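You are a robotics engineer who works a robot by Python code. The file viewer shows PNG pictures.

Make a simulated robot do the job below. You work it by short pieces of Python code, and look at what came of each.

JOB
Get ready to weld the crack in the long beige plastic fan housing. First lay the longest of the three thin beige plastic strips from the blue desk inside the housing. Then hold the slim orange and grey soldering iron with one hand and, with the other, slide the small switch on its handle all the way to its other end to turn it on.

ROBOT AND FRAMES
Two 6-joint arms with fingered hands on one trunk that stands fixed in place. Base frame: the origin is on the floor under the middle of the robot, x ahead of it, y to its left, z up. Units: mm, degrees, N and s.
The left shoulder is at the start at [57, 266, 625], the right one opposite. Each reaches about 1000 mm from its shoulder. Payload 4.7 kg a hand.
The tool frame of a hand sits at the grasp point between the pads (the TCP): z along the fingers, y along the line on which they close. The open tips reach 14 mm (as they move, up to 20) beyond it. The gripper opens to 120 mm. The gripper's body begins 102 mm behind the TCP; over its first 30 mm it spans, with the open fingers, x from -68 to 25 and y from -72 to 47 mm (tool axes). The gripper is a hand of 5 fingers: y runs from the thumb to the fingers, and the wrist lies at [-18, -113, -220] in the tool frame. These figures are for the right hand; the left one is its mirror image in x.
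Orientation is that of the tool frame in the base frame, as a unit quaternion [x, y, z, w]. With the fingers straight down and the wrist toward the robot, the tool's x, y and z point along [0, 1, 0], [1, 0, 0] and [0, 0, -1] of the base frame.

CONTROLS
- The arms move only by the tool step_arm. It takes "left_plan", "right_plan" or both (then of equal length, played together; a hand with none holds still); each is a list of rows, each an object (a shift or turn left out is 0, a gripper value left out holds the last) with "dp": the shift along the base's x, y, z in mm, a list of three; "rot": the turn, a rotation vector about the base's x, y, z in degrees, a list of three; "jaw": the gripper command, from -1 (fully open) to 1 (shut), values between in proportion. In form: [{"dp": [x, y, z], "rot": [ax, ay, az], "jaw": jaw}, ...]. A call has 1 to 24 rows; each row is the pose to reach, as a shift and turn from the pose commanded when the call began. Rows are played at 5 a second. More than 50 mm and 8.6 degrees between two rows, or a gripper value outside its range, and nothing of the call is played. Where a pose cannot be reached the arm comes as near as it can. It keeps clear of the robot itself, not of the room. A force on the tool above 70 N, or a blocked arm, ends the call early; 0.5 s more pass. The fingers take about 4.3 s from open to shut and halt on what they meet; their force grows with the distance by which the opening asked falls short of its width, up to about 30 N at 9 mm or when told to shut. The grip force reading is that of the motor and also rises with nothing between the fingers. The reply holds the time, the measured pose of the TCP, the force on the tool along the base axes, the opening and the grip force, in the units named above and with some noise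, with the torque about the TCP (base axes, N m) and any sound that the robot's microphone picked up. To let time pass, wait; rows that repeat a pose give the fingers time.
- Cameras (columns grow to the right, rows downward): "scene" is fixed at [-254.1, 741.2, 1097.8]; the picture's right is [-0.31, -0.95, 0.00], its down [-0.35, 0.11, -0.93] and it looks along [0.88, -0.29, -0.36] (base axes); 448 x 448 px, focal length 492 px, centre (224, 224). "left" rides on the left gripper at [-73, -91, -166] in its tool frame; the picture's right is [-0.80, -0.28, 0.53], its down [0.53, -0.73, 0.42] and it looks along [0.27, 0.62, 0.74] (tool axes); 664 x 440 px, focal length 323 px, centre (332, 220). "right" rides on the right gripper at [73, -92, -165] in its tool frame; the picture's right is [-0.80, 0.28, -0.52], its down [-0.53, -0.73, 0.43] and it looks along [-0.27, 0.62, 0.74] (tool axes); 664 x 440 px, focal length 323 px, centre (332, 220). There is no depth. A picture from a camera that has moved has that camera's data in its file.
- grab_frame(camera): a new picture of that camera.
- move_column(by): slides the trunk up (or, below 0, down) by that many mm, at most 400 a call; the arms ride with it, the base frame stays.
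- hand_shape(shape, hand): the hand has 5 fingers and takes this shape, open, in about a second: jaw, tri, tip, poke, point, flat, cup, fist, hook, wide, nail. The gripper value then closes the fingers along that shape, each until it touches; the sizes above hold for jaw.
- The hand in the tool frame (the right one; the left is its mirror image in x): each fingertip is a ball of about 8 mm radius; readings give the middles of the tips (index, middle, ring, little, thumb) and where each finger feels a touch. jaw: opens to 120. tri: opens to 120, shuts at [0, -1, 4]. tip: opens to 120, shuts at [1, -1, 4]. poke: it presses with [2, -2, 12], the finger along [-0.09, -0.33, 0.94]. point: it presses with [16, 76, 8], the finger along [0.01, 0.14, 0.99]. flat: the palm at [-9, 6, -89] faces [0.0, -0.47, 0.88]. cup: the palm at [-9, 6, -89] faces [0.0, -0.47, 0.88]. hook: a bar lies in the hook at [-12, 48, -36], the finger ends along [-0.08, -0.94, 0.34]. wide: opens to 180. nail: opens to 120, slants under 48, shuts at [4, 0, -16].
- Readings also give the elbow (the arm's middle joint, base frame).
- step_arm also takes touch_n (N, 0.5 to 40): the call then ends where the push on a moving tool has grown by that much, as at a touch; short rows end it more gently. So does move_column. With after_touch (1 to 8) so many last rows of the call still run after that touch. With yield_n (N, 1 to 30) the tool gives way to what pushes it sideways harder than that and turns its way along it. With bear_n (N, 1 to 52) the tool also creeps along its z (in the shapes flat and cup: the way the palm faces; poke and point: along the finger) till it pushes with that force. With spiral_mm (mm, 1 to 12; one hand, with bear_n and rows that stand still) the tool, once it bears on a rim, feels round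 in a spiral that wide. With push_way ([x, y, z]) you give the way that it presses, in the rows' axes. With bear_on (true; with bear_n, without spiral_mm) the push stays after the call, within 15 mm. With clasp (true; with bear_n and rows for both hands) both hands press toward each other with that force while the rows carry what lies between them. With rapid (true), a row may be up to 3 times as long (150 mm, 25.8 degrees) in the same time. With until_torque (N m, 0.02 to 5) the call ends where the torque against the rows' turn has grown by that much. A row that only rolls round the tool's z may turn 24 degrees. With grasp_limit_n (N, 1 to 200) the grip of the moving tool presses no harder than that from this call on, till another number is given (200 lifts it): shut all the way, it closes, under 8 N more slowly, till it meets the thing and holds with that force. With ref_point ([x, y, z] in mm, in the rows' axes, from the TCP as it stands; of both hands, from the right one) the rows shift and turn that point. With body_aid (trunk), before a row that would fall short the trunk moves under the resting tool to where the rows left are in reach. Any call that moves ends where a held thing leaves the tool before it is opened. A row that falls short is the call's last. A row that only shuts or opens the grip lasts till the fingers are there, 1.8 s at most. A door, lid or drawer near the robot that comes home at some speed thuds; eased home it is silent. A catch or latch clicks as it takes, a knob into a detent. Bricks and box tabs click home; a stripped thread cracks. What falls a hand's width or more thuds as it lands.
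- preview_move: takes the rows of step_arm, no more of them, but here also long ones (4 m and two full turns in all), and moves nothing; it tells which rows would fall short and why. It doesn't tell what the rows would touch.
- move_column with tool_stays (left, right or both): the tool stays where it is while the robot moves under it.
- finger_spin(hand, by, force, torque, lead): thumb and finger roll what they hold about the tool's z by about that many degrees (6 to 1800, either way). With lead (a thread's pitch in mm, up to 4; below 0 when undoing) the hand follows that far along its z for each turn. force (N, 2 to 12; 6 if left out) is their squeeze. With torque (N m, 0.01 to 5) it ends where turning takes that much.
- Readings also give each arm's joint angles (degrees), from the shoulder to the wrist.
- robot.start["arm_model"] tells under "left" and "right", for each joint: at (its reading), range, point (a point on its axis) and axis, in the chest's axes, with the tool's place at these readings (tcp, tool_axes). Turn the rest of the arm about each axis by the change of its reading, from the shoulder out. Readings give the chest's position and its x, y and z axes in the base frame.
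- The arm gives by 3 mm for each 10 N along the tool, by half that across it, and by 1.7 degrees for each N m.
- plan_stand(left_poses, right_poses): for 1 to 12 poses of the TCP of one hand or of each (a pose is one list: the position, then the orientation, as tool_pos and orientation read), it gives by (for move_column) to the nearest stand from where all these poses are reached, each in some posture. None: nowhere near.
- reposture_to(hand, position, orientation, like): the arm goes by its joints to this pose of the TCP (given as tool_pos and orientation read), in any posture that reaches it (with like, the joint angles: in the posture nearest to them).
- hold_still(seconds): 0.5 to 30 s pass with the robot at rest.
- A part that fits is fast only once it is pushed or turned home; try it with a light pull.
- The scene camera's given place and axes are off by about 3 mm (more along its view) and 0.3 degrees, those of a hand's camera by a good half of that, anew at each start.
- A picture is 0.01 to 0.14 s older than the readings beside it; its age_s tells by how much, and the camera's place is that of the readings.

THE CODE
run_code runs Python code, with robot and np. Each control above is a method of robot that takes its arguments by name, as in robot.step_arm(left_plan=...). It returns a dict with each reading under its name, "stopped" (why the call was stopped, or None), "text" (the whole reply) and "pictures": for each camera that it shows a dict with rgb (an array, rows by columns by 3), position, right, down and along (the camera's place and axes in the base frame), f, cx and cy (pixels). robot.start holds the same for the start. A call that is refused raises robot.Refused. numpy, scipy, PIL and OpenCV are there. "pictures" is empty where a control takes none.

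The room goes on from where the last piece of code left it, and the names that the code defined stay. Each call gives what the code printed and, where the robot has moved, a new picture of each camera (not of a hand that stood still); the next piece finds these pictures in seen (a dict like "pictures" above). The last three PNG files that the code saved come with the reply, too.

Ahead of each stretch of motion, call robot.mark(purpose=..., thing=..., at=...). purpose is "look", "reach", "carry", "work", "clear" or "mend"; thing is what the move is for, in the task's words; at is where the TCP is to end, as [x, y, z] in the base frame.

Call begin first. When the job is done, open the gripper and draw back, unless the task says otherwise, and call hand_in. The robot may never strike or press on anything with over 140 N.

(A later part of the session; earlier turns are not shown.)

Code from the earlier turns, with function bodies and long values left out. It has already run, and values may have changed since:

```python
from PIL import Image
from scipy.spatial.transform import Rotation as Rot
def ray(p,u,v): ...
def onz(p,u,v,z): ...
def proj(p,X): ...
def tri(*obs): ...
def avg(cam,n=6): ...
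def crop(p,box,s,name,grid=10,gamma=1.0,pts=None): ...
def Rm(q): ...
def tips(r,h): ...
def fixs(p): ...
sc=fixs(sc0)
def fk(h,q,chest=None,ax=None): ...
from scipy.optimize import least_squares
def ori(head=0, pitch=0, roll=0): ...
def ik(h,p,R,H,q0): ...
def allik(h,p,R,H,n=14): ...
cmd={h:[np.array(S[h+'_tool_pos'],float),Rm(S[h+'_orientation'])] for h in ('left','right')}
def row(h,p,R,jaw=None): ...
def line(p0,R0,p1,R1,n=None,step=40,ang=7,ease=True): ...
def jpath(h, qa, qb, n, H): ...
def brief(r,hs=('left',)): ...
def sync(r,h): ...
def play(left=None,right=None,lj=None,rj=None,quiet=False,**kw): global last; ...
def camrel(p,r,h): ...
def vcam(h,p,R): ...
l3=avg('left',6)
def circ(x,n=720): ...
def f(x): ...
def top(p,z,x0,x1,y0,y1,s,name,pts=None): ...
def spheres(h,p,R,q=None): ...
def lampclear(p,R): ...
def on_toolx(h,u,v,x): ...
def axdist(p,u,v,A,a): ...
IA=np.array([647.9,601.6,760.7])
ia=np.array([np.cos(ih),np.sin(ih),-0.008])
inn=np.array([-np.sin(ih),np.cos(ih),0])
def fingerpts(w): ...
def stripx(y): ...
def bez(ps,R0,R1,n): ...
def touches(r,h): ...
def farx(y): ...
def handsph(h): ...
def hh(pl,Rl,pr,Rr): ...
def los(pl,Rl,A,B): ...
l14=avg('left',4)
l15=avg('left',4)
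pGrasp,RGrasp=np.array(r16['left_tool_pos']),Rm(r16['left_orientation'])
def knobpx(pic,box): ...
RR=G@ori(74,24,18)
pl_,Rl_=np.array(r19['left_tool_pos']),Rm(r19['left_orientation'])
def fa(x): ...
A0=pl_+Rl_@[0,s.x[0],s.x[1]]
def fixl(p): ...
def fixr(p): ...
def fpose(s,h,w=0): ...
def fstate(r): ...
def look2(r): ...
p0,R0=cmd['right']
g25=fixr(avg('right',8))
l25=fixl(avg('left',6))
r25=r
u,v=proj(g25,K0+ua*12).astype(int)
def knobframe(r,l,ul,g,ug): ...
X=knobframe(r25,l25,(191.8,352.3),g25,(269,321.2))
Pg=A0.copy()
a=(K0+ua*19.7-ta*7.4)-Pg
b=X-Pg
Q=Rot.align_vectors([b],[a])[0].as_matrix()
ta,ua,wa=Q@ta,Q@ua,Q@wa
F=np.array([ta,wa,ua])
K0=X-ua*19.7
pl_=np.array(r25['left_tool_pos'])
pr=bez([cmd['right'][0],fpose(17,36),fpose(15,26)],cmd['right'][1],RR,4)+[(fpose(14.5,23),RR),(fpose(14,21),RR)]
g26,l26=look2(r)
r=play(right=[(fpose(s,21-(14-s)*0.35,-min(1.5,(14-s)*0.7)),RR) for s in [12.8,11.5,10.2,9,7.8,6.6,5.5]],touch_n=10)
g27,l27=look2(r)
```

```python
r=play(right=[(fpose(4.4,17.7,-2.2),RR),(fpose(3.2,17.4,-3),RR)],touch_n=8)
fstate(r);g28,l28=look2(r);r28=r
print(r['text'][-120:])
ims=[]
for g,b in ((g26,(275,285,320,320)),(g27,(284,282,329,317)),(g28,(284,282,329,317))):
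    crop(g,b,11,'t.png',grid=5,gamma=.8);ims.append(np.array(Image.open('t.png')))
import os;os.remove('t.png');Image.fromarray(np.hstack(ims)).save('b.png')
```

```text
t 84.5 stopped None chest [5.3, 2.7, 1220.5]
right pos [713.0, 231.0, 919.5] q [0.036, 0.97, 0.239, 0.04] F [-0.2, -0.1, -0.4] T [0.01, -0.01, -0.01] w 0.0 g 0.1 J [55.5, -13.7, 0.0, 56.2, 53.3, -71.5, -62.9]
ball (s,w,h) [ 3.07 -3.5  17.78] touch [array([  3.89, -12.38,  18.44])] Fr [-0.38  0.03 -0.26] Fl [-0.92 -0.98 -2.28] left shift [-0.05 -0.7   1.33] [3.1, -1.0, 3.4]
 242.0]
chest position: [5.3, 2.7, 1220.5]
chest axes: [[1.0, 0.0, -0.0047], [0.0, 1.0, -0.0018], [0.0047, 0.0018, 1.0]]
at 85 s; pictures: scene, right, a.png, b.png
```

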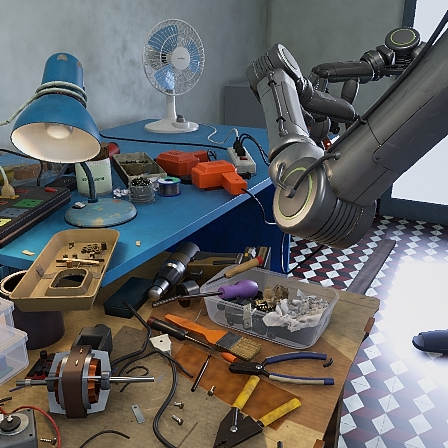

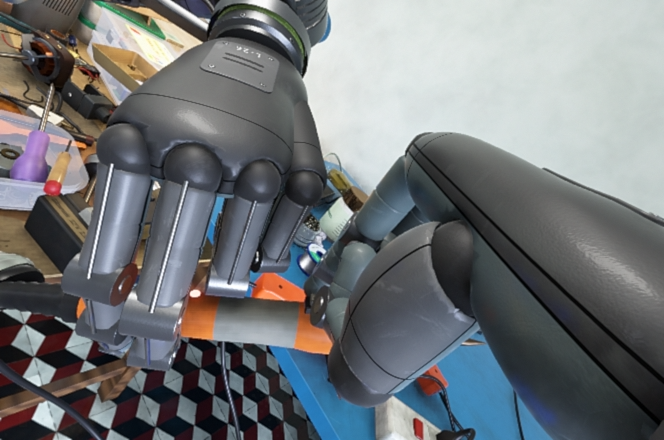

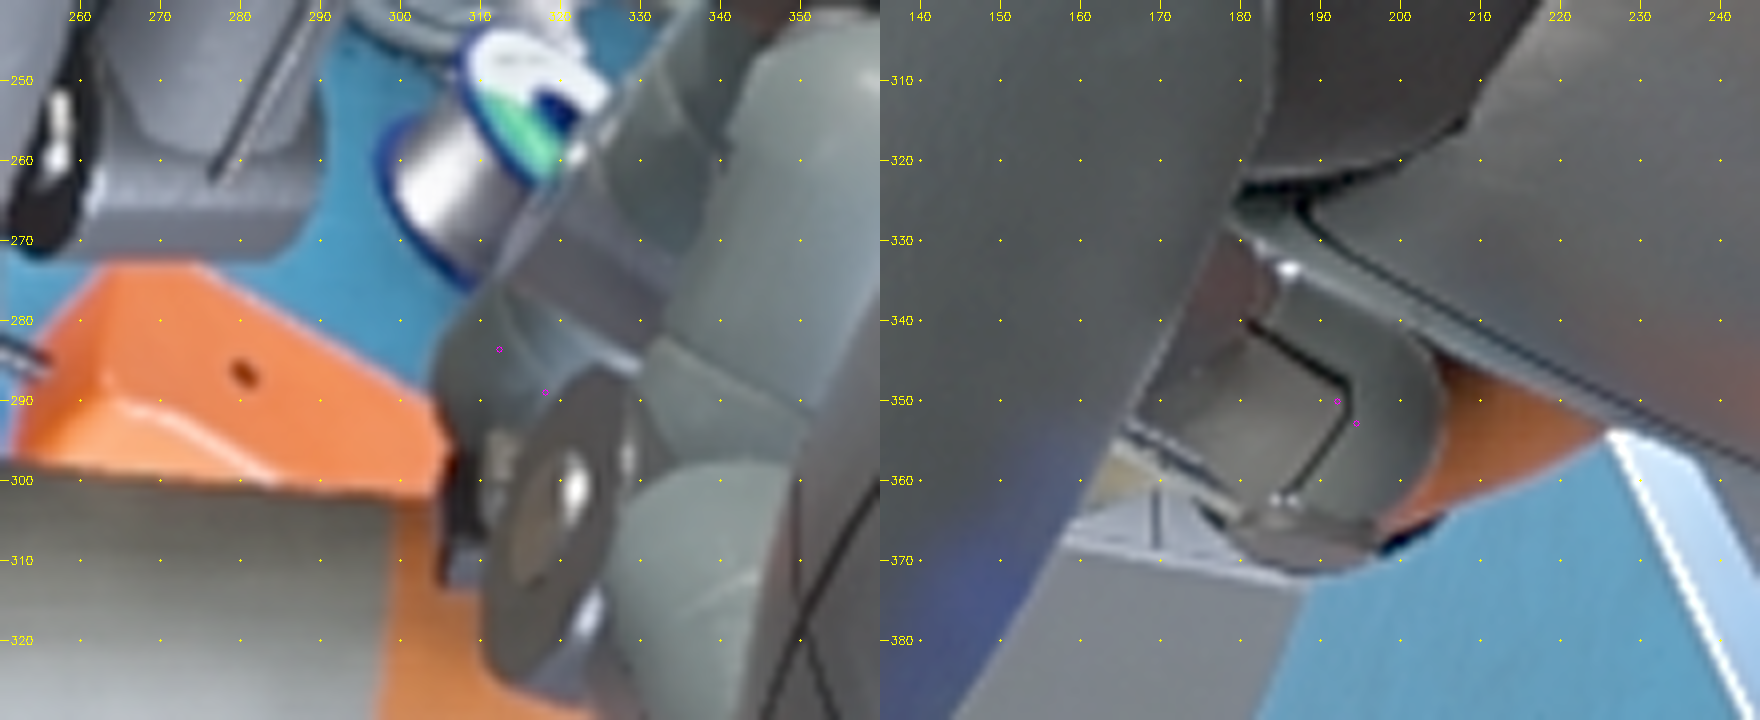

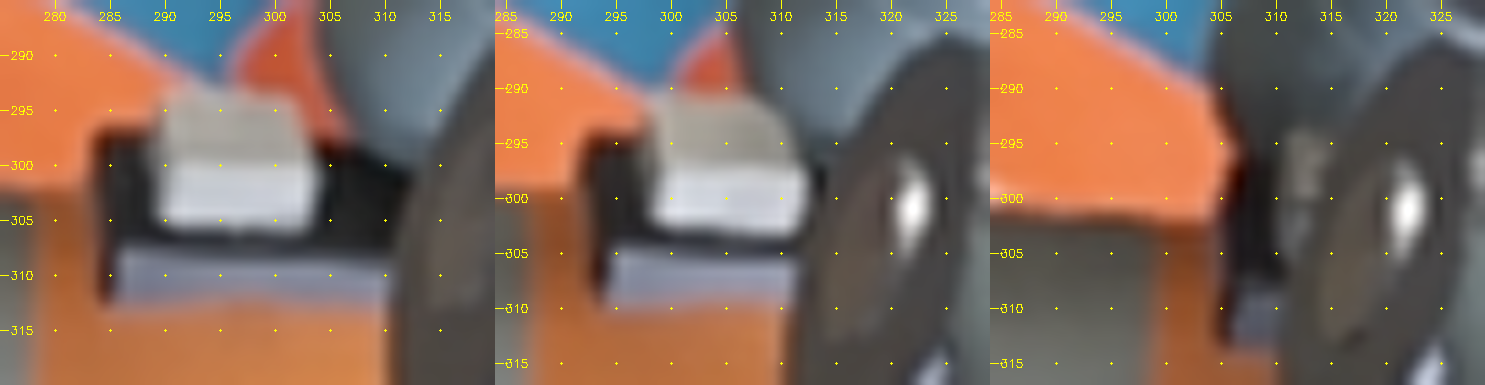

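```python
p0,R0=cmd['right']
pr=bez([p0,p0+ua*20+wa*6,p0+ua*55+ta*25+wa*0],R0,R0,6)
print([round(hh(pl_,Rl_,*a)) for a in pr])
robot.mark(purpose='clear',thing='small switch on the soldering iron handle',at=[float(x) for x in pr[-1][0]])
r=play(right=pr);brief(r)
fstate(r);print(r['text'][-100:]);print(r.get('left_touch'))
g29=fixr(avg('right',8));l29=fixl(avg('left',6));r29=r
u,v=proj(g29,K0+ua*12).astype(int);print(u,v)
crop(g29,(u-30,v-22,u+40,v+28),14,'a.png',grid=5,gamma=.8)
crop(l29,(150,310,250,400),9,'b.png',gamma=.6)
```

```text
[15, 17, 15, 16, 19, 24]
t 86.3 stopped None chest [5.3, 2.8, 1220.5]
right pos [708.6, 250.4, 974.2] q [0.035, 0.97, 0.238, 0.039] F [-1.1, -0.2, -0.1] T [0.0, -0.02, 0.02] w 0.0 g 0.1 J [59.3, -14.6, 0.0, 59.3, 51.6, -73.7, -56.3]
t 86.3 stopped None chest [5.3, 2.8, 1220.5]
left pos [639.5, 215.1, 855.3] q [0.976, 0.003, 0.176, 0.13] F [-0.5, -0.3, -1.6] T [-0.03, -0.03, 0.0] w 14.5 g 27.5 J [25.7, 24.5, 0.0, 98.2, 73.6, -87.0, -72.3]
ball (s,w,h) [27.49 -2.46 70.6 ] touch [] Fr [-1.04 -0.16  0.4 ] Fl [-1.22  0.22 -1.16] left shift [ 0.06 -0.51  1.34] [3.1, -1.0, 3.4]
on: [5.3, 2.8, 1220.5]
chest axes: [[1.0, 0.0, -0.0048], [0.0, 1.0, -0.0019], [0.0048, 0.0019, 1.0]]
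[[-11.7, 8.1, 1.0], [9.9, 7.4, -0.1], None, None, [-0.8, -11.5, -1.1]]
262 372
at 86 s; pictures: scene, right, a.png, b.png
```

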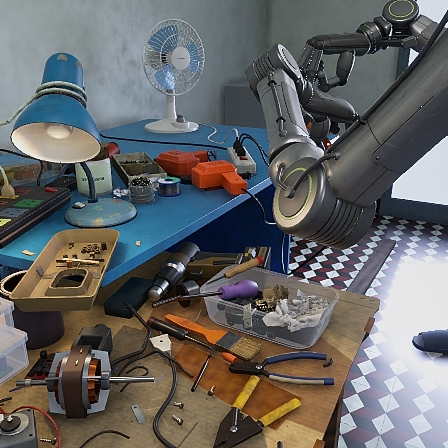

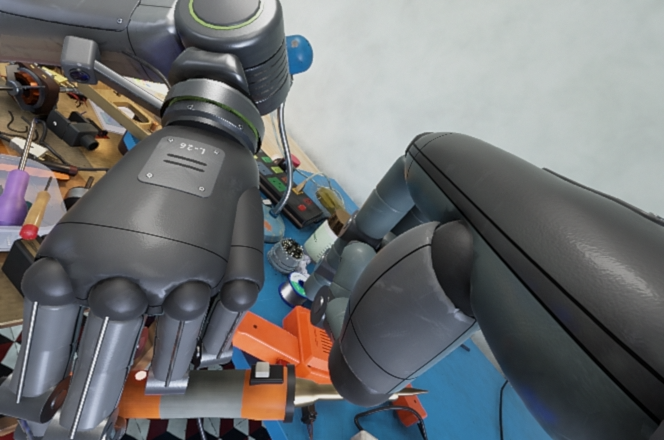

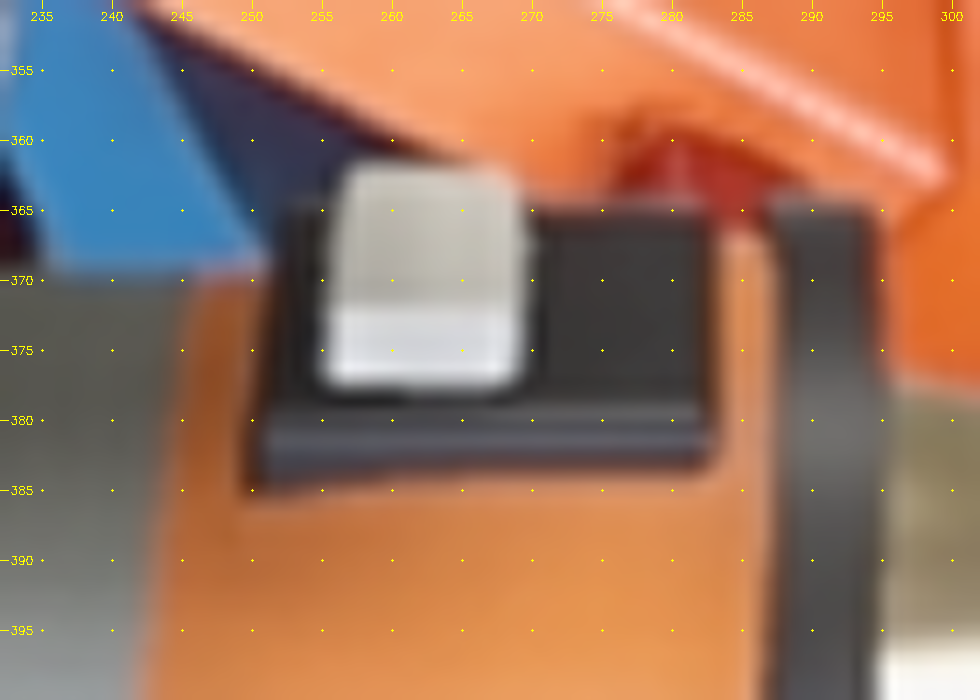

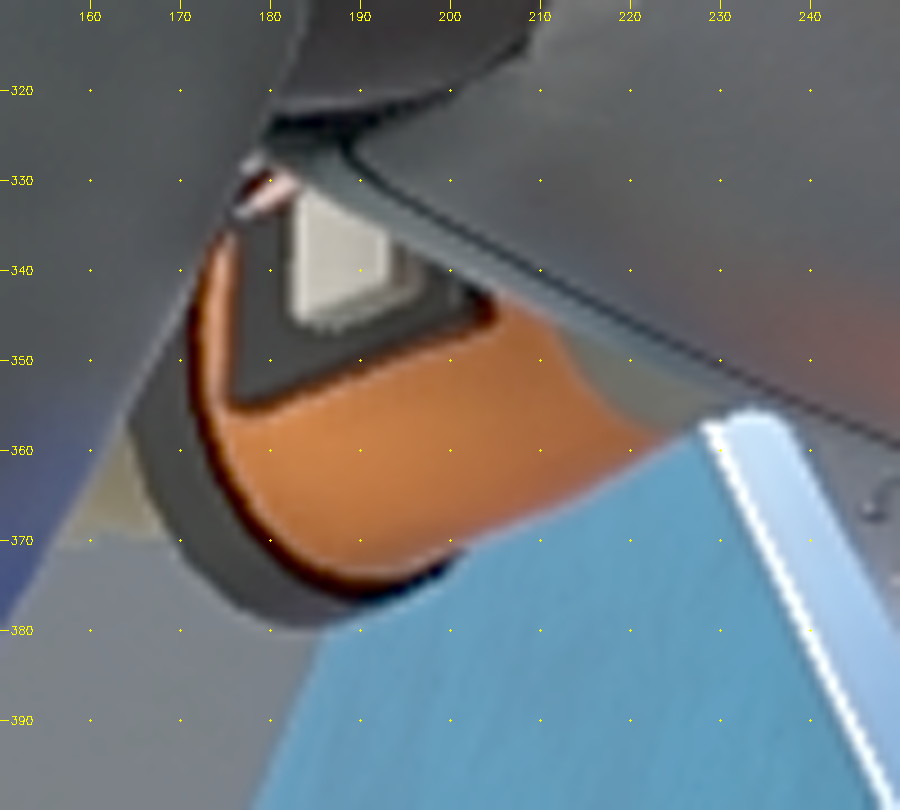

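```python
sync(r29,'left') if False else None
RP=ori(30.5,0,-8);pP=pGrasp+inn*7+[0,0,0]
pH=pP+[-10,-6,42]
plC=bez([cmd['left'][0],(640,340,864),(635,480,866),pH],cmd['left'][1],RP,24)
pRe=np.array([640,-10,1090.]);RRe=ori(48,15,0)
prC=bez([cmd['right'][0],cmd['right'][0]+[25,-120,70],pRe],cmd['right'][1],RRe,18);prC+= [prC[-1]]*6
print([round(hh(*a,*b)) for a,b in zip(plC,prC)]);print([float(lampclear(*a)[0]) for a in plC[-6:]])
for a in plC[1::2]: print(a[0],'tip',a[0]+a[1]@[198,0,-42],'lump',a[0]+a[1]@[-108,0,23])
t=robot.preview_move(left_plan=[row('left',*a) for a in plC],right_plan=[row('right',*a) for a in prC])['text'];print(t[:100])
assert t.startswith('every row') and min(hh(*a,*b) for a,b in zip(plC,prC))>20
robot.mark(purpose='carry',thing='slim orange and grey soldering iron',at=[float(x) for x in pP])
r=play(left=plC,right=prC)
print(r.get('left_touch'))
r30=r;l30=fixl(avg('left',4));s30=fixs(avg('scene',6));g30=fixr(avg('right',3))
crop(s30,(100,140,260,250),8,'a.png',gamma=.8)
crop(l30,(100,150,664,440),2,'b.png',grid=20)
crop(g30,(100,0,400,250),4,'c.png',grid=20,gamma=.8)
```

```text
[31, 37, 48, 68, 95, 126, 155, 182, 209, 239, 271, 303, 335, 361, 371, 381, 391, 400, 401, 402, 404, 406, 409, 411]
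[136.2, 133.0, 131.2, 130.7, 131.4, 132.8]
[639.96 236.83 856.48] tip [811.02 278.88 956.17] lump [546.69 213.87 802.02]
[639.91 264.11 858.02] tip [806.72 333.17 949.52] lump [548.95 226.43 808.02]
[640.02 295.59 859.22] tip [796.75 394.38 940.74] lump [554.56 241.7  814.68]
[640.66 329.75 859.61] tip [780.25 458.41 929.83] lump [564.55 259.56 821.23]
[642.28 364.86 858.66] tip [757.46 520.74 916.99] lump [579.47 279.82 826.76]
[645.36 399.09 855.89] tip [729.81 577.   902.61] lump [599.32 302.03 830.31]
[650.31 430.72 850.95] tip [699.7  623.63 887.21] lump [623.4  325.49 831.08]
[657.33 458.33 843.73] tip [669.95 658.44 871.38] lump [650.47 349.17 828.57]
[666.29 480.93 834.47] tip [643.23 680.89 855.72] lump [678.88 371.85 822.8 ]
[676.69 498.13 823.76] tip [621.5  692.12 840.84] lump [706.81 392.31 814.35]
[687.63 510.14 812.54] tip [605.64 694.6  827.4 ] lump [732.37 409.52 804.35]
[697.88 517.69 802.1 ] tip [595.4  691.67 816.13] lump [753.79 422.78 794.35]
every row is in reach
left fingertips at the last pose, as now bent (base frame): [[715.0, 514.0, 79
t 91.7 stopped None chest [4.8, 2.7, 1220.5]
left pos [698.1, 518.2, 801.4] q [0.498, 0.864, -0.03, 0.063] F [-0.4, -0.6, -1.5] T [0.02, 0.04, -0.07] w 14.4 g 27.5 J [21.7, 38.2, 0.0, 90.7, 22.6, -76.4, 38.9]
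right pos [640.2, -10.8, 1089.8] q [0.351, 0.928, 0.12, 0.045] F [-0.3, -0.3, 0.1] T [-0.03, -0.01, -0.02] w 0.0 g 0.0 J [51.7, -0.3, 0.0, 114.8, 33.1, -111.2, -5.0]
[[-11.0, 7.6, 1.3], [9.4, 8.3, 0.1], None, None, [-0.9, -12.5, 0.2]]
at 92 s; pictures: scene, right, left, a.png, b.png, c.png
```

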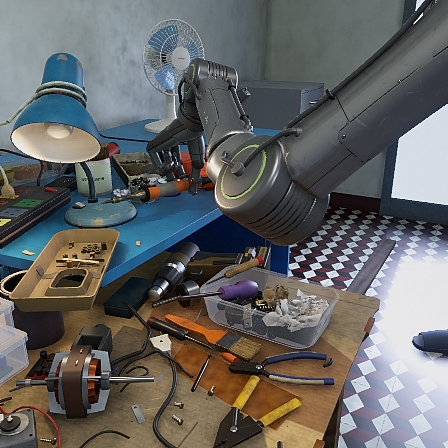

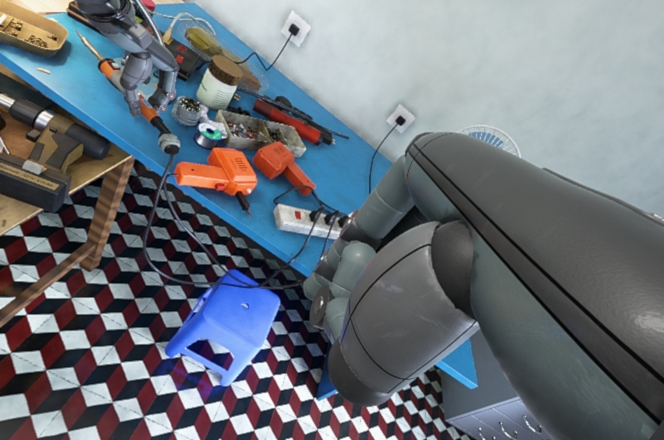

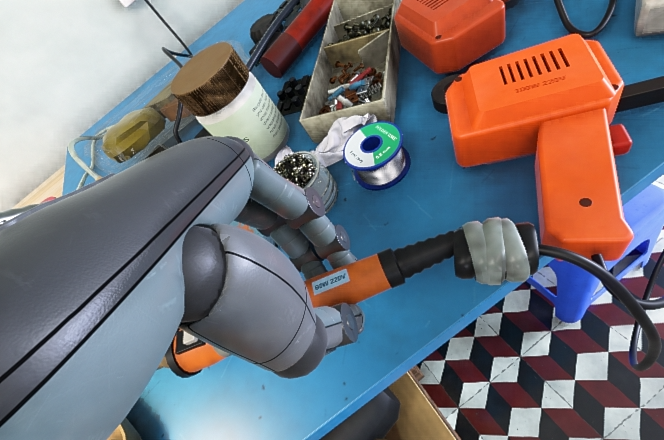

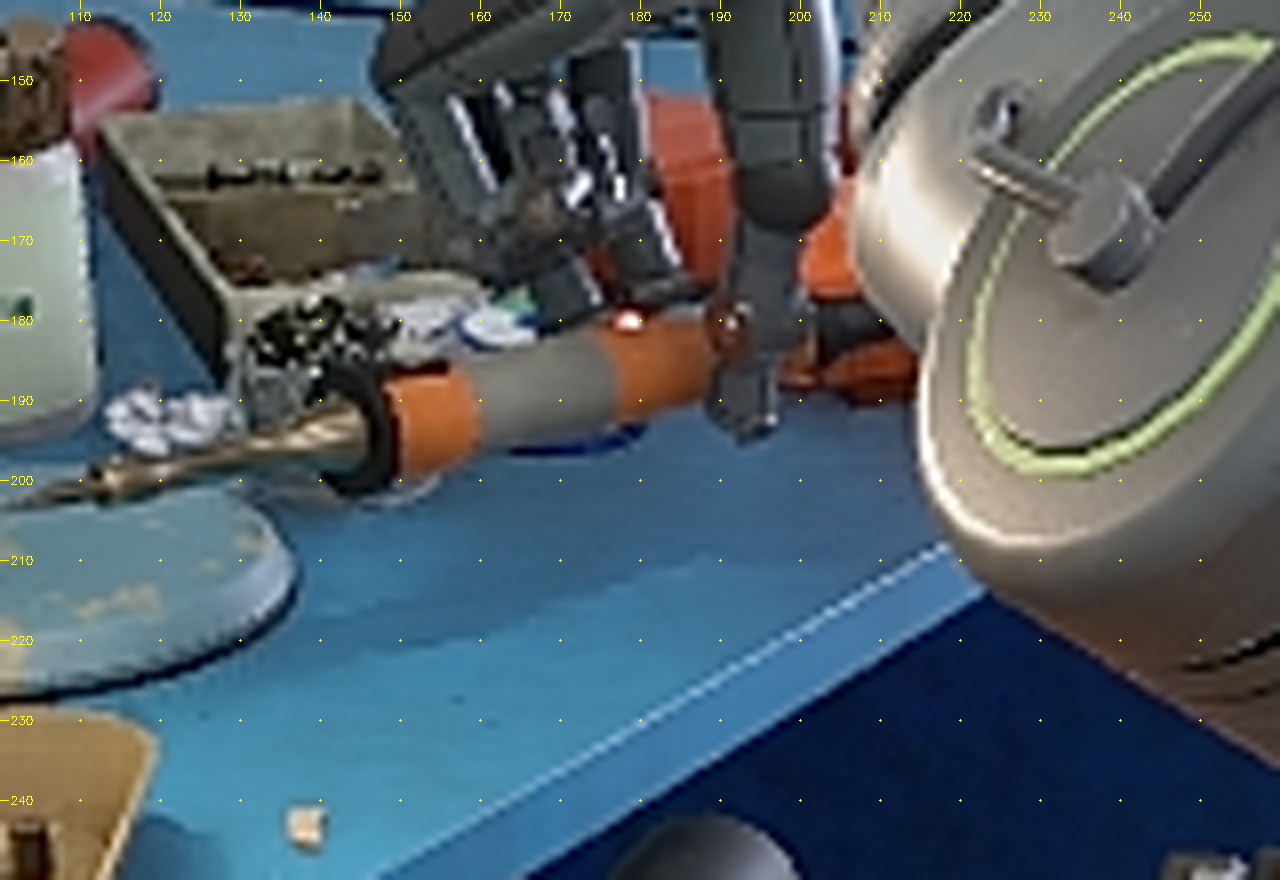

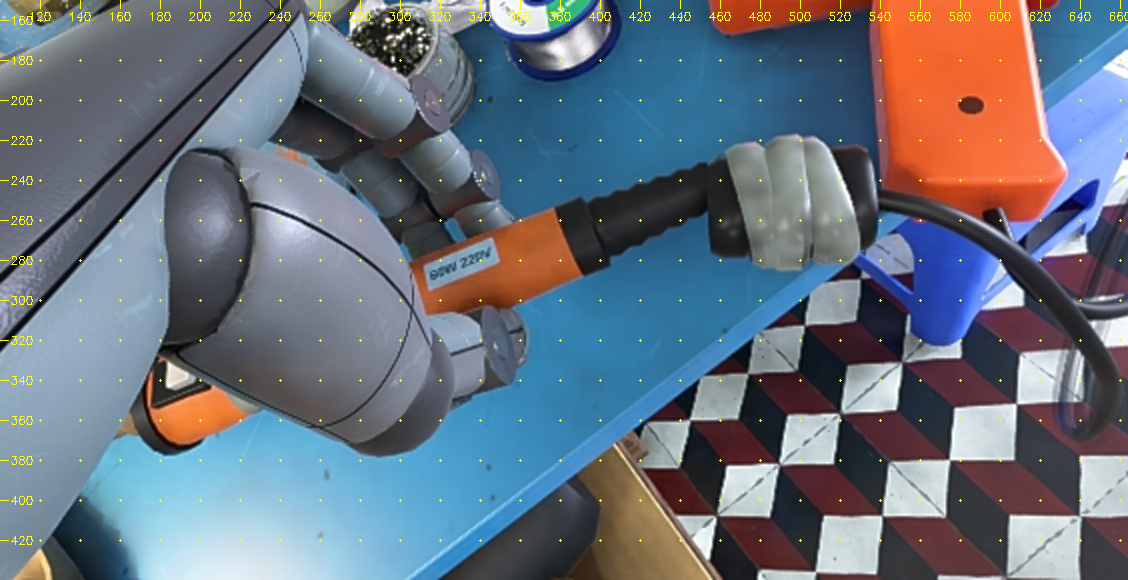

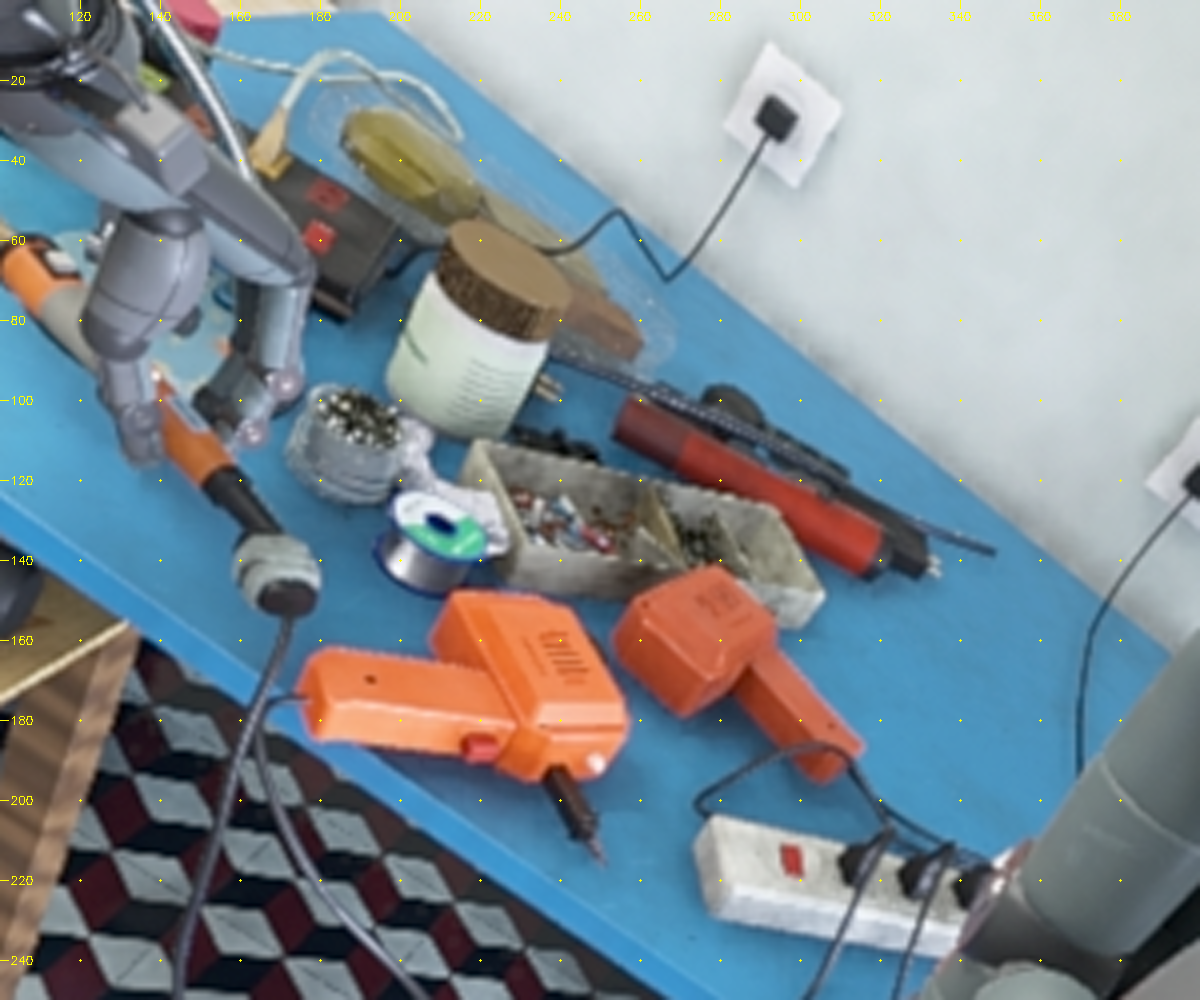

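```python
l30=fixl(avg('left',4));s30=fixs(avg('scene',6));g30=fixr(avg('right',4))
crop(g30,(20,10,140,100),10,'a.png')
crop(s30,(85,175,165,235),12,'b.png')
print('lump',tri((l30,497.5,251),(g30,169.3,143)))
print('cord exit',tri((l30,538,250),(g30,172.3,152)))
print('led',tri((s30,178.5,180),(g30,139.3,93.5)))
print('orig lump',tri((fixl(l15),487,231),(sc,218,197),(fixl(l3),597,79)),'exit',tri((fixl(l15),526,223.5),(sc,226,196),(fixl(l3),624,74)))
print('gun handle corner',tri((fixl(l30),541,245),(sc,230,184),(g30,176,167)), 'screw',tri((l30,585.5,202),(g30,192.5,169.7),(sc,236,179.3)))
```

```text
lump (array([721.83, 427.23, 814.12]), [2.12, 2.12])
cord exit (array([724.73, 409.71, 809.14]), [2.09, 2.09])
led (array([689.08, 537.13, 822.88]), [4.89, 4.89])
orig lump (array([741.61, 436.19, 756.85]), [0.72, 1.59, 2.21]) exit (array([744.41, 417.78, 756.89]), [0.68, 2.75, 2.72])
gun handle corner (array([741.03, 405.24, 780.71]), [1.52, 2.86, 2.1]) screw (array([762.05, 385.75, 789.61]), [2.5, 4.18, 3.16])
at 92 s; pictures: a.png, b.png
```

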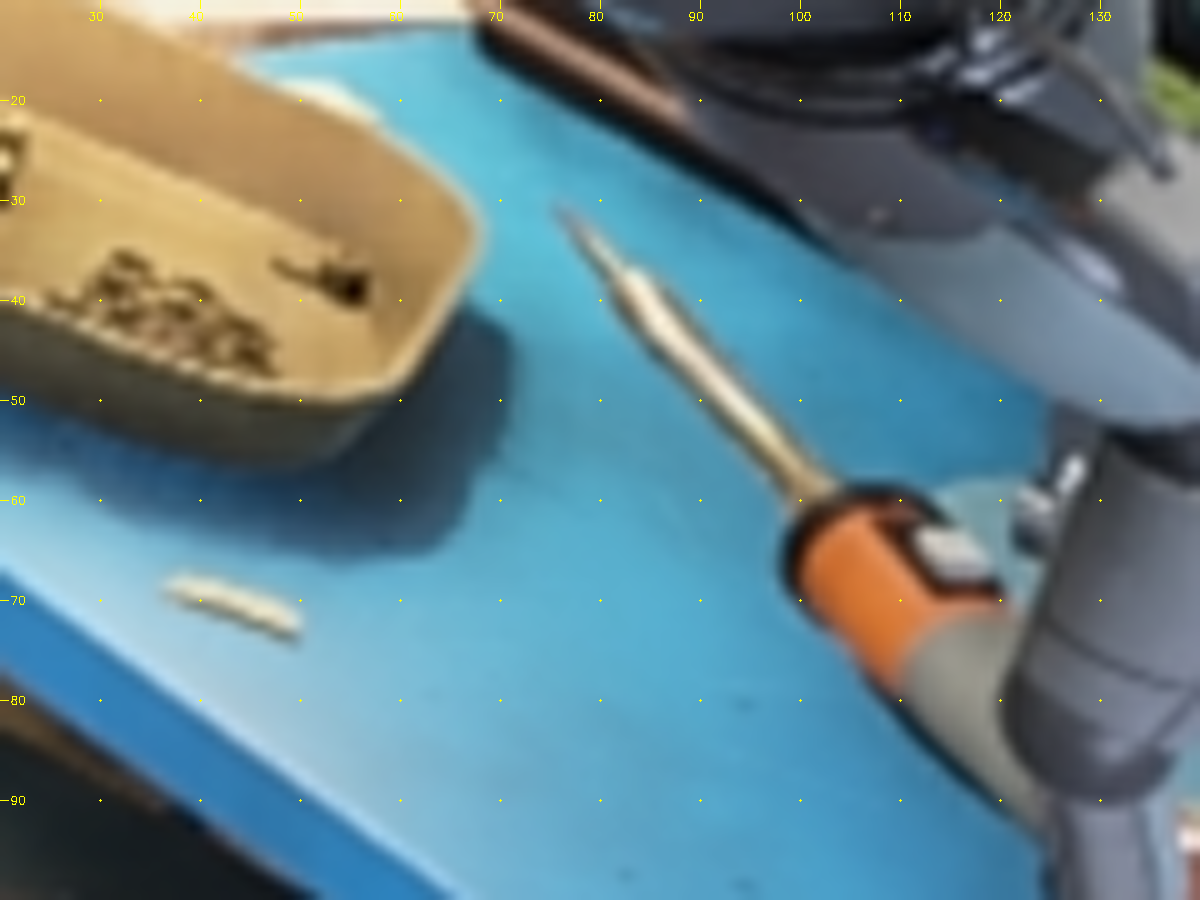

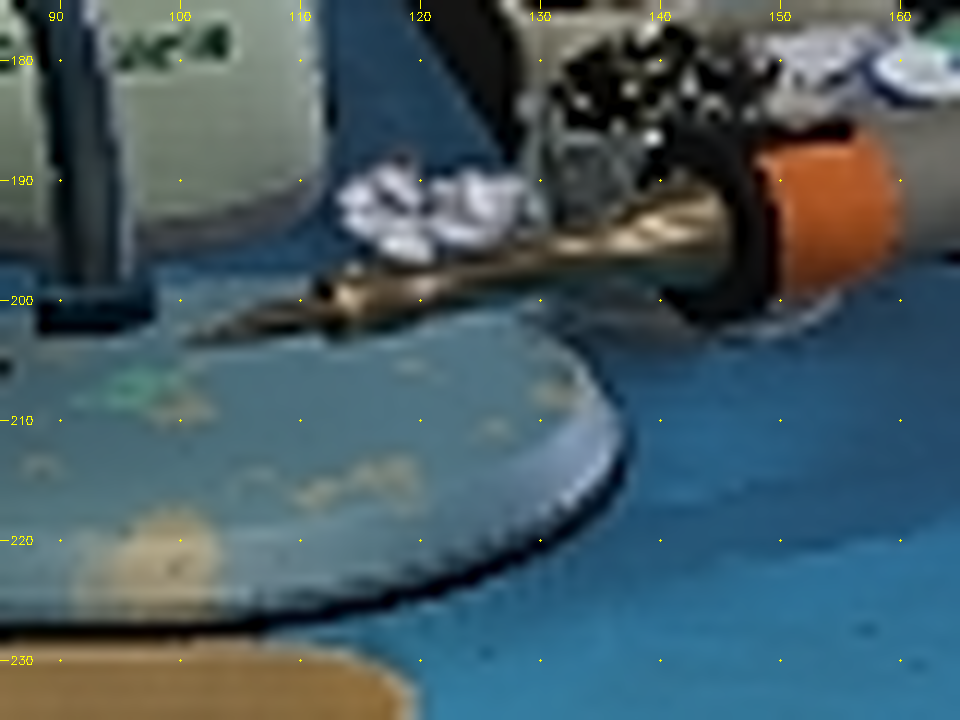

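```python
screw,e=tri((l14,590.5,226.5),(l15,618,144),(sc,236,179.3));print(screw,e)
g=dict(g30);g['cx']=332;g['cy']=220
d1=np.array([43.2,70.7])-proj(g,[561,641.3,747]);d2=np.array([192.5,169.7])-proj(g,screw);print(d1,d2)
g['cx']+=d1[0];g['cy']+=d1[1]
tipW,e=tri((g,75.5,30),(s30,100,203.5));print('tip',tipW,e)
col,e=tri((g,105,65.5),(s30,144,193.8));print('collar',col,e)
p,R=np.array(r30['left_tool_pos']),Rm(r30['left_orientation']);gp=p+R@[0,-2,-1.5];print(gp)
a=tipW-gp;print(np.linalg.norm(a),'heading',np.degrees(np.arctan2(a[1],a[0])),'pitch',np.degrees(np.arcsin(a[2]/np.linalg.norm(a))))
g['cx']=332+d2[0];g['cy']=220+d2[1]
l=dict(l30);l['cx']=332;l['cy']=220
print('lump',tri((l,497.5,251),(g,169.3,143)),'exit',tri((l,538,250),(g,172.3,152)))
print('orig lump',tri((l15,487,231),(sc,218,197),(l3,597,79)),'exit',tri((l15,526,223.5),(sc,226,196),(l3,624,74)),'orig tip',IA+ia*-106)
print('gun corner',onz(l15,558,210,775),onz(l15,572,226,765))
```

```text
[760.4  385.49 786.78] [0.29, 0.85, 0.79]
[ 0.53 -0.9 ] [ 0.13 -0.78]
tip [605.3  697.62 813.95] [1.26, 1.26]
collar [643.24 612.58 811.04] [0.22, 0.22]
[696.25 517.37 802.86]
202.2025466930007 heading 116.77438818935045 pitch 3.1439596171364133
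lump (array([721.37, 427.55, 807.04]), [0.16, 0.16]) exit (array([724.09, 409.48, 802.51]), [0.12, 0.12])
orig lump (array([739.43, 436.29, 756.92]), [0.36, 0.78, 1.12]) exit (array([742.3 , 417.92, 756.97]), [0.54, 2.02, 1.66]) orig tip [590.48 690.7  761.55]
gun corner [739.42 405.41 775.  ] [736.16 400.72 765.  ]
at 92 s; pictures: none, as the robot has not moved
```

```python
E=np.array([onz(l3,*uv,746.5) for uv in [(329,131),(355,146.5),(385,137),(404,122),(422,88)]])[:,:2]
s=least_squares(lambda x:np.linalg.norm(E-x[:2],axis=1)-x[2],[715,690,60]);print('lamp base',s.x,'collar gap',np.linalg.norm(s.x[:2]-[649,625])-s.x[2]-15.7)
assert np.linalg.norm(s.x[:2]-[649,625])-s.x[2]-15.7>8
RP=ori(32.7,0,-6);pP=np.array([708,532.5,761.])
p0,R0=cmd['left']
robot.mark(purpose='carry',thing='slim orange and grey soldering iron',at=[float(x) for x in pP])
r=play(left=bez([p0,(698,528,778),pP+[0,0,12]],R0,RP,7))
r=play(left=line(*cmd['left'],pP+[0,0,-3],RP,n=9,ease=False),touch_n=3.5)
print(r.get('left_touch'),touches(r,'left'))
r31=r;l31=avg('left',3);s31=fixs(avg('scene',5));g31=avg('right',3)
crop(s31,(90,160,250,260),8,'a.png',gamma=.8)
crop(g31,(20,10,280,230),4,'c.png',grid=20,gamma=.8)
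```

```text
lamp base [734.62 690.18  73.63] collar gap 18.27600453403878
t 94.4 stopped None chest [5.0, 2.7, 1220.5]
left pos [708.7, 531.6, 772.7] q [0.479, 0.876, -0.024, 0.049] F [0.0, 0.4, -0.9] T [0.02, 0.01, -0.03] w 3.9 g 28.1 J [22.8, 36.1, 0.0, 84.5, 18.7, -73.5, 38.2]
t 96.9 stopped None chest [4.9, 2.6, 1220.5]
left pos [708.9, 533.2, 757.1] q [0.48, 0.876, -0.024, 0.05] F [-0.9, -0.2, -0.7] T [-0.02, 0.0, -0.04] w 1.0 g 27.9 J [22.4, 35.2, 0.0, 83.0, 18.0, -71.5, 37.8]
[[-13.2, 13.0, -20.6], [8.3, 15.2, -16.9], None, None, [-3.7, -7.3, -22.7]] [array([725.58, 530.99, 779.11]), array([716.18, 549.86, 773.07]), None, None, array([703.26, 528.21, 780.03])]
at 97 s; pictures: scene, left, a.png, c.png
```

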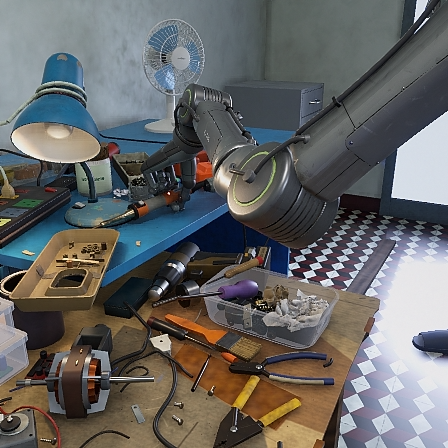

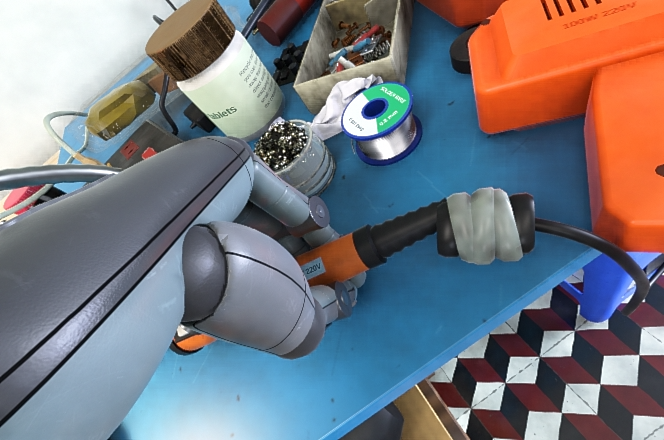

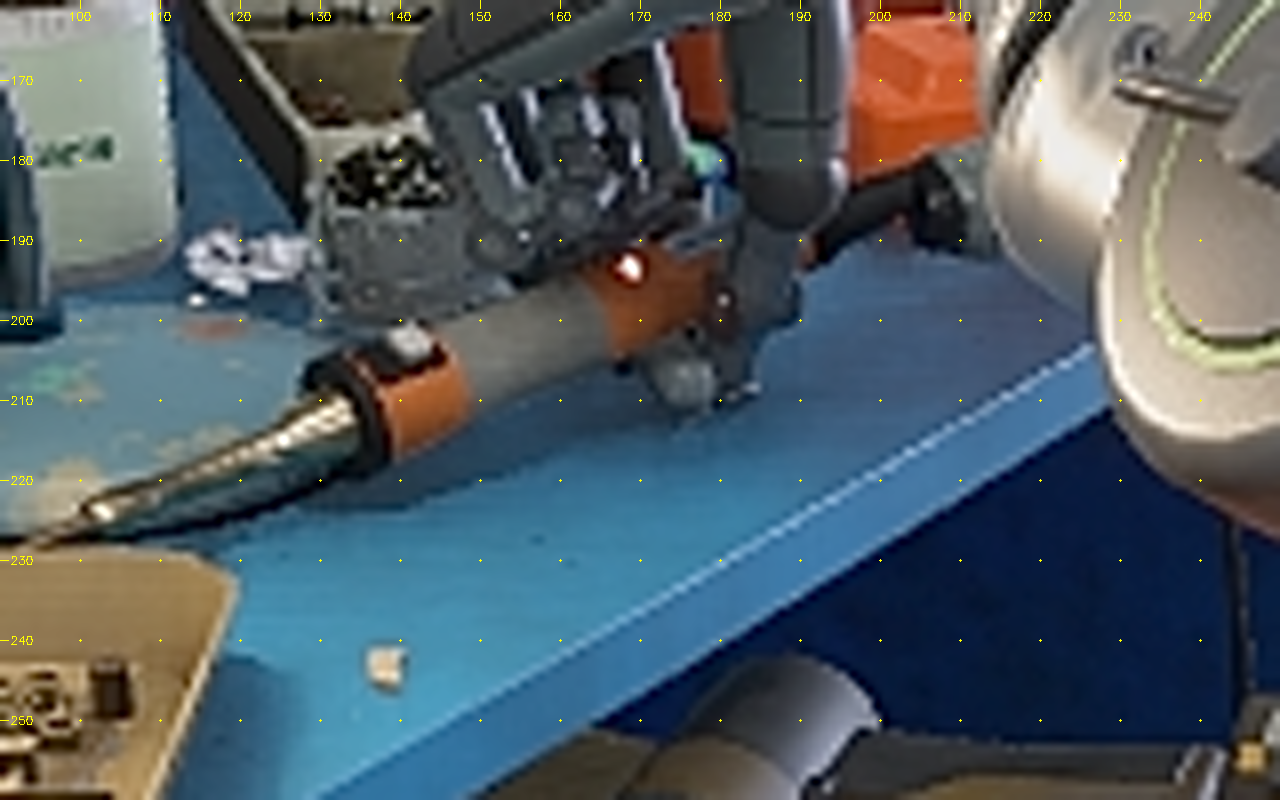

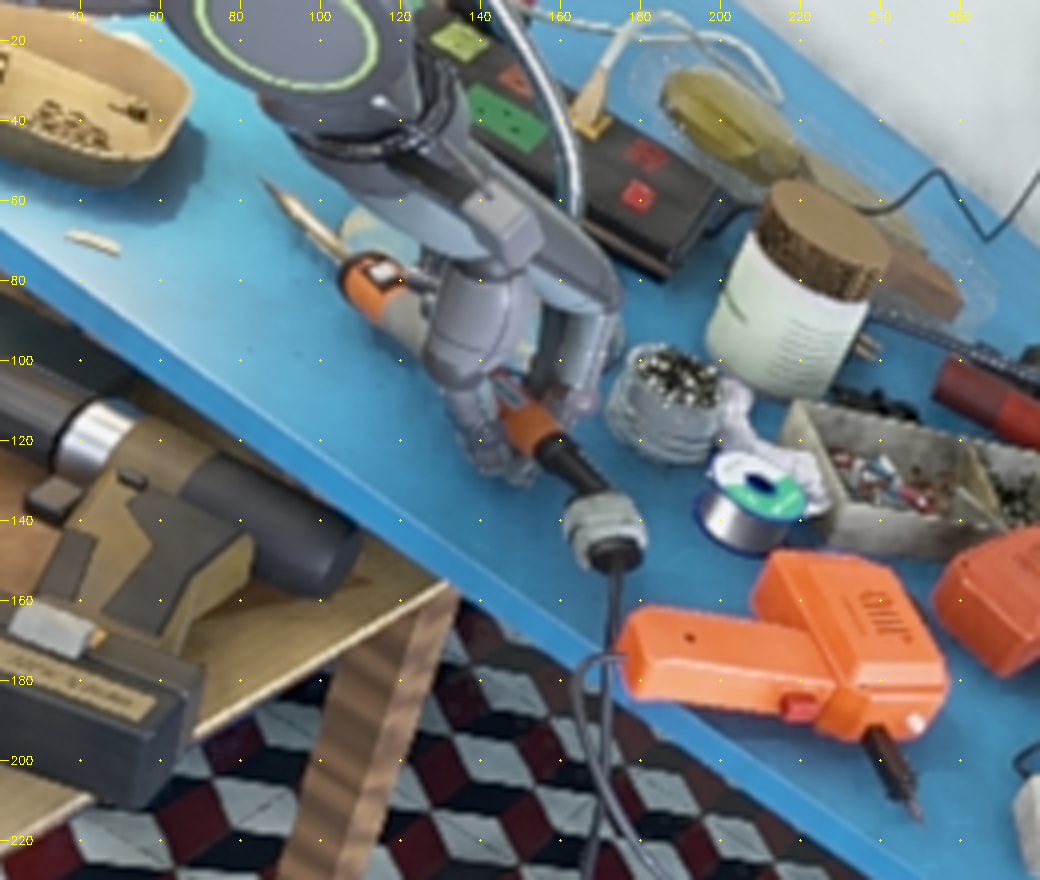

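```python
print(r31['left_fingertips'],tips(r31,'left'))
g=dict(g31);g['cx']=332.4;g['cy']=219.15
print('tip',tri((g,85,54),(s31,91.5,229)),'collar',tri((g,111.5,80),(s31,133.5,211.5)))
print('lump',tri((l31,485,226),(g,171.3,142.5)),'exit',tri((l31,535,223),(g,174,150.5)))
print('knob',tri((g,115.3,77.3),(s31,141.2,202.3)))
crop(l31,(130,170,664,400),2,'a.png',grid=20)
```

```text
[[-12.0, 5.7, 4.2], [10.2, -1.2, -0.1], [29.3, -4.8, -77.6], [44.6, -5.8, -84.5], [-3.9, -1.5, 0.6]] [[720.39 525.84 754.29]
 [702.43 541.11 756.06]
 [684.19 562.15 830.96]
 [674.72 575.05 836.12]
 [709.76 529.07 756.93]]
tip (array([628.64, 716.39, 758.74]), [1.66, 1.66]) collar (array([663.19, 632.44, 770.75]), [0.36, 0.36])
lump (array([734.49, 448.72, 790.93]), [0.62, 0.62]) exit (array([736.4 , 429.8 , 788.84]), [1.09, 1.09])
knob (array([664.19, 616.58, 788.5 ]), [1.22, 1.22])
at 97 s; pictures: a.png
```

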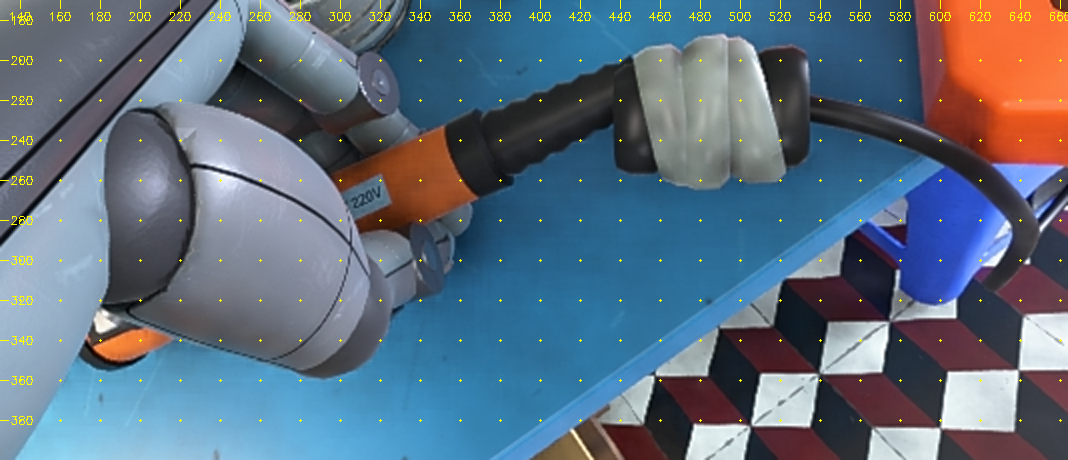

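```python
p0,R0=cmd['left']
RP2=ori(35,0,-1);pP2=np.array([p0[0]-3.8,p0[1]-0.5,761.0])
robot.mark(purpose='carry',thing='slim orange and grey soldering iron',at=[float(x) for x in pP2])
pl=line(p0,R0,pP2,RP2,n=4)+[(pP2,RP2)]*12
ws=[None]*4+[12,12,12,15,15,18,18,21,24,27,30,30]
r=play(left=pl,lj=[None if w is None else 1-2*w/120 for w in ws])
print(r['text'][-160:]);print(r.get('left_touch'),r['left_fingertips'])
r32=r;l32=avg('left',3);s32=fixs(avg('scene',5));g32=avg('right',3)
crop(s32,(90,160,250,260),8,'a.png',gamma=.8)
crop(g32,(20,10,280,230),4,'c.png',grid=20,gamma=.8)
```

```text
t 101.7 stopped None chest [5.2, 2.8, 1220.2]
left pos [704.6, 532.0, 761.2] q [0.462, 0.887, 0.0, 0.012] F [0.1, -0.2, -0.3] T [0.01, 0.02, -0.05] w 30.2 g 0.1 J [23.6, 33.1, 0.0, 83.9, 11.0, -76.7, 38.3]
]
trunk travel left (down, up): [-698.0, 242.0]
chest position: [5.2, 2.8, 1220.2]
chest axes: [[1.0, 0.0, -0.0044], [0.0, 1.0, -0.0017], [0.0044, 0.0017, 1.0]]
None [[-10.1, 23.4, 4.5], [10.1, 24.1, 4.3], [29.8, -8.1, -66.4], [42.8, -10.8, -73.2], [-0.2, -24.1, 2.8]]
at 102 s; pictures: scene, left, a.png, c.png
```

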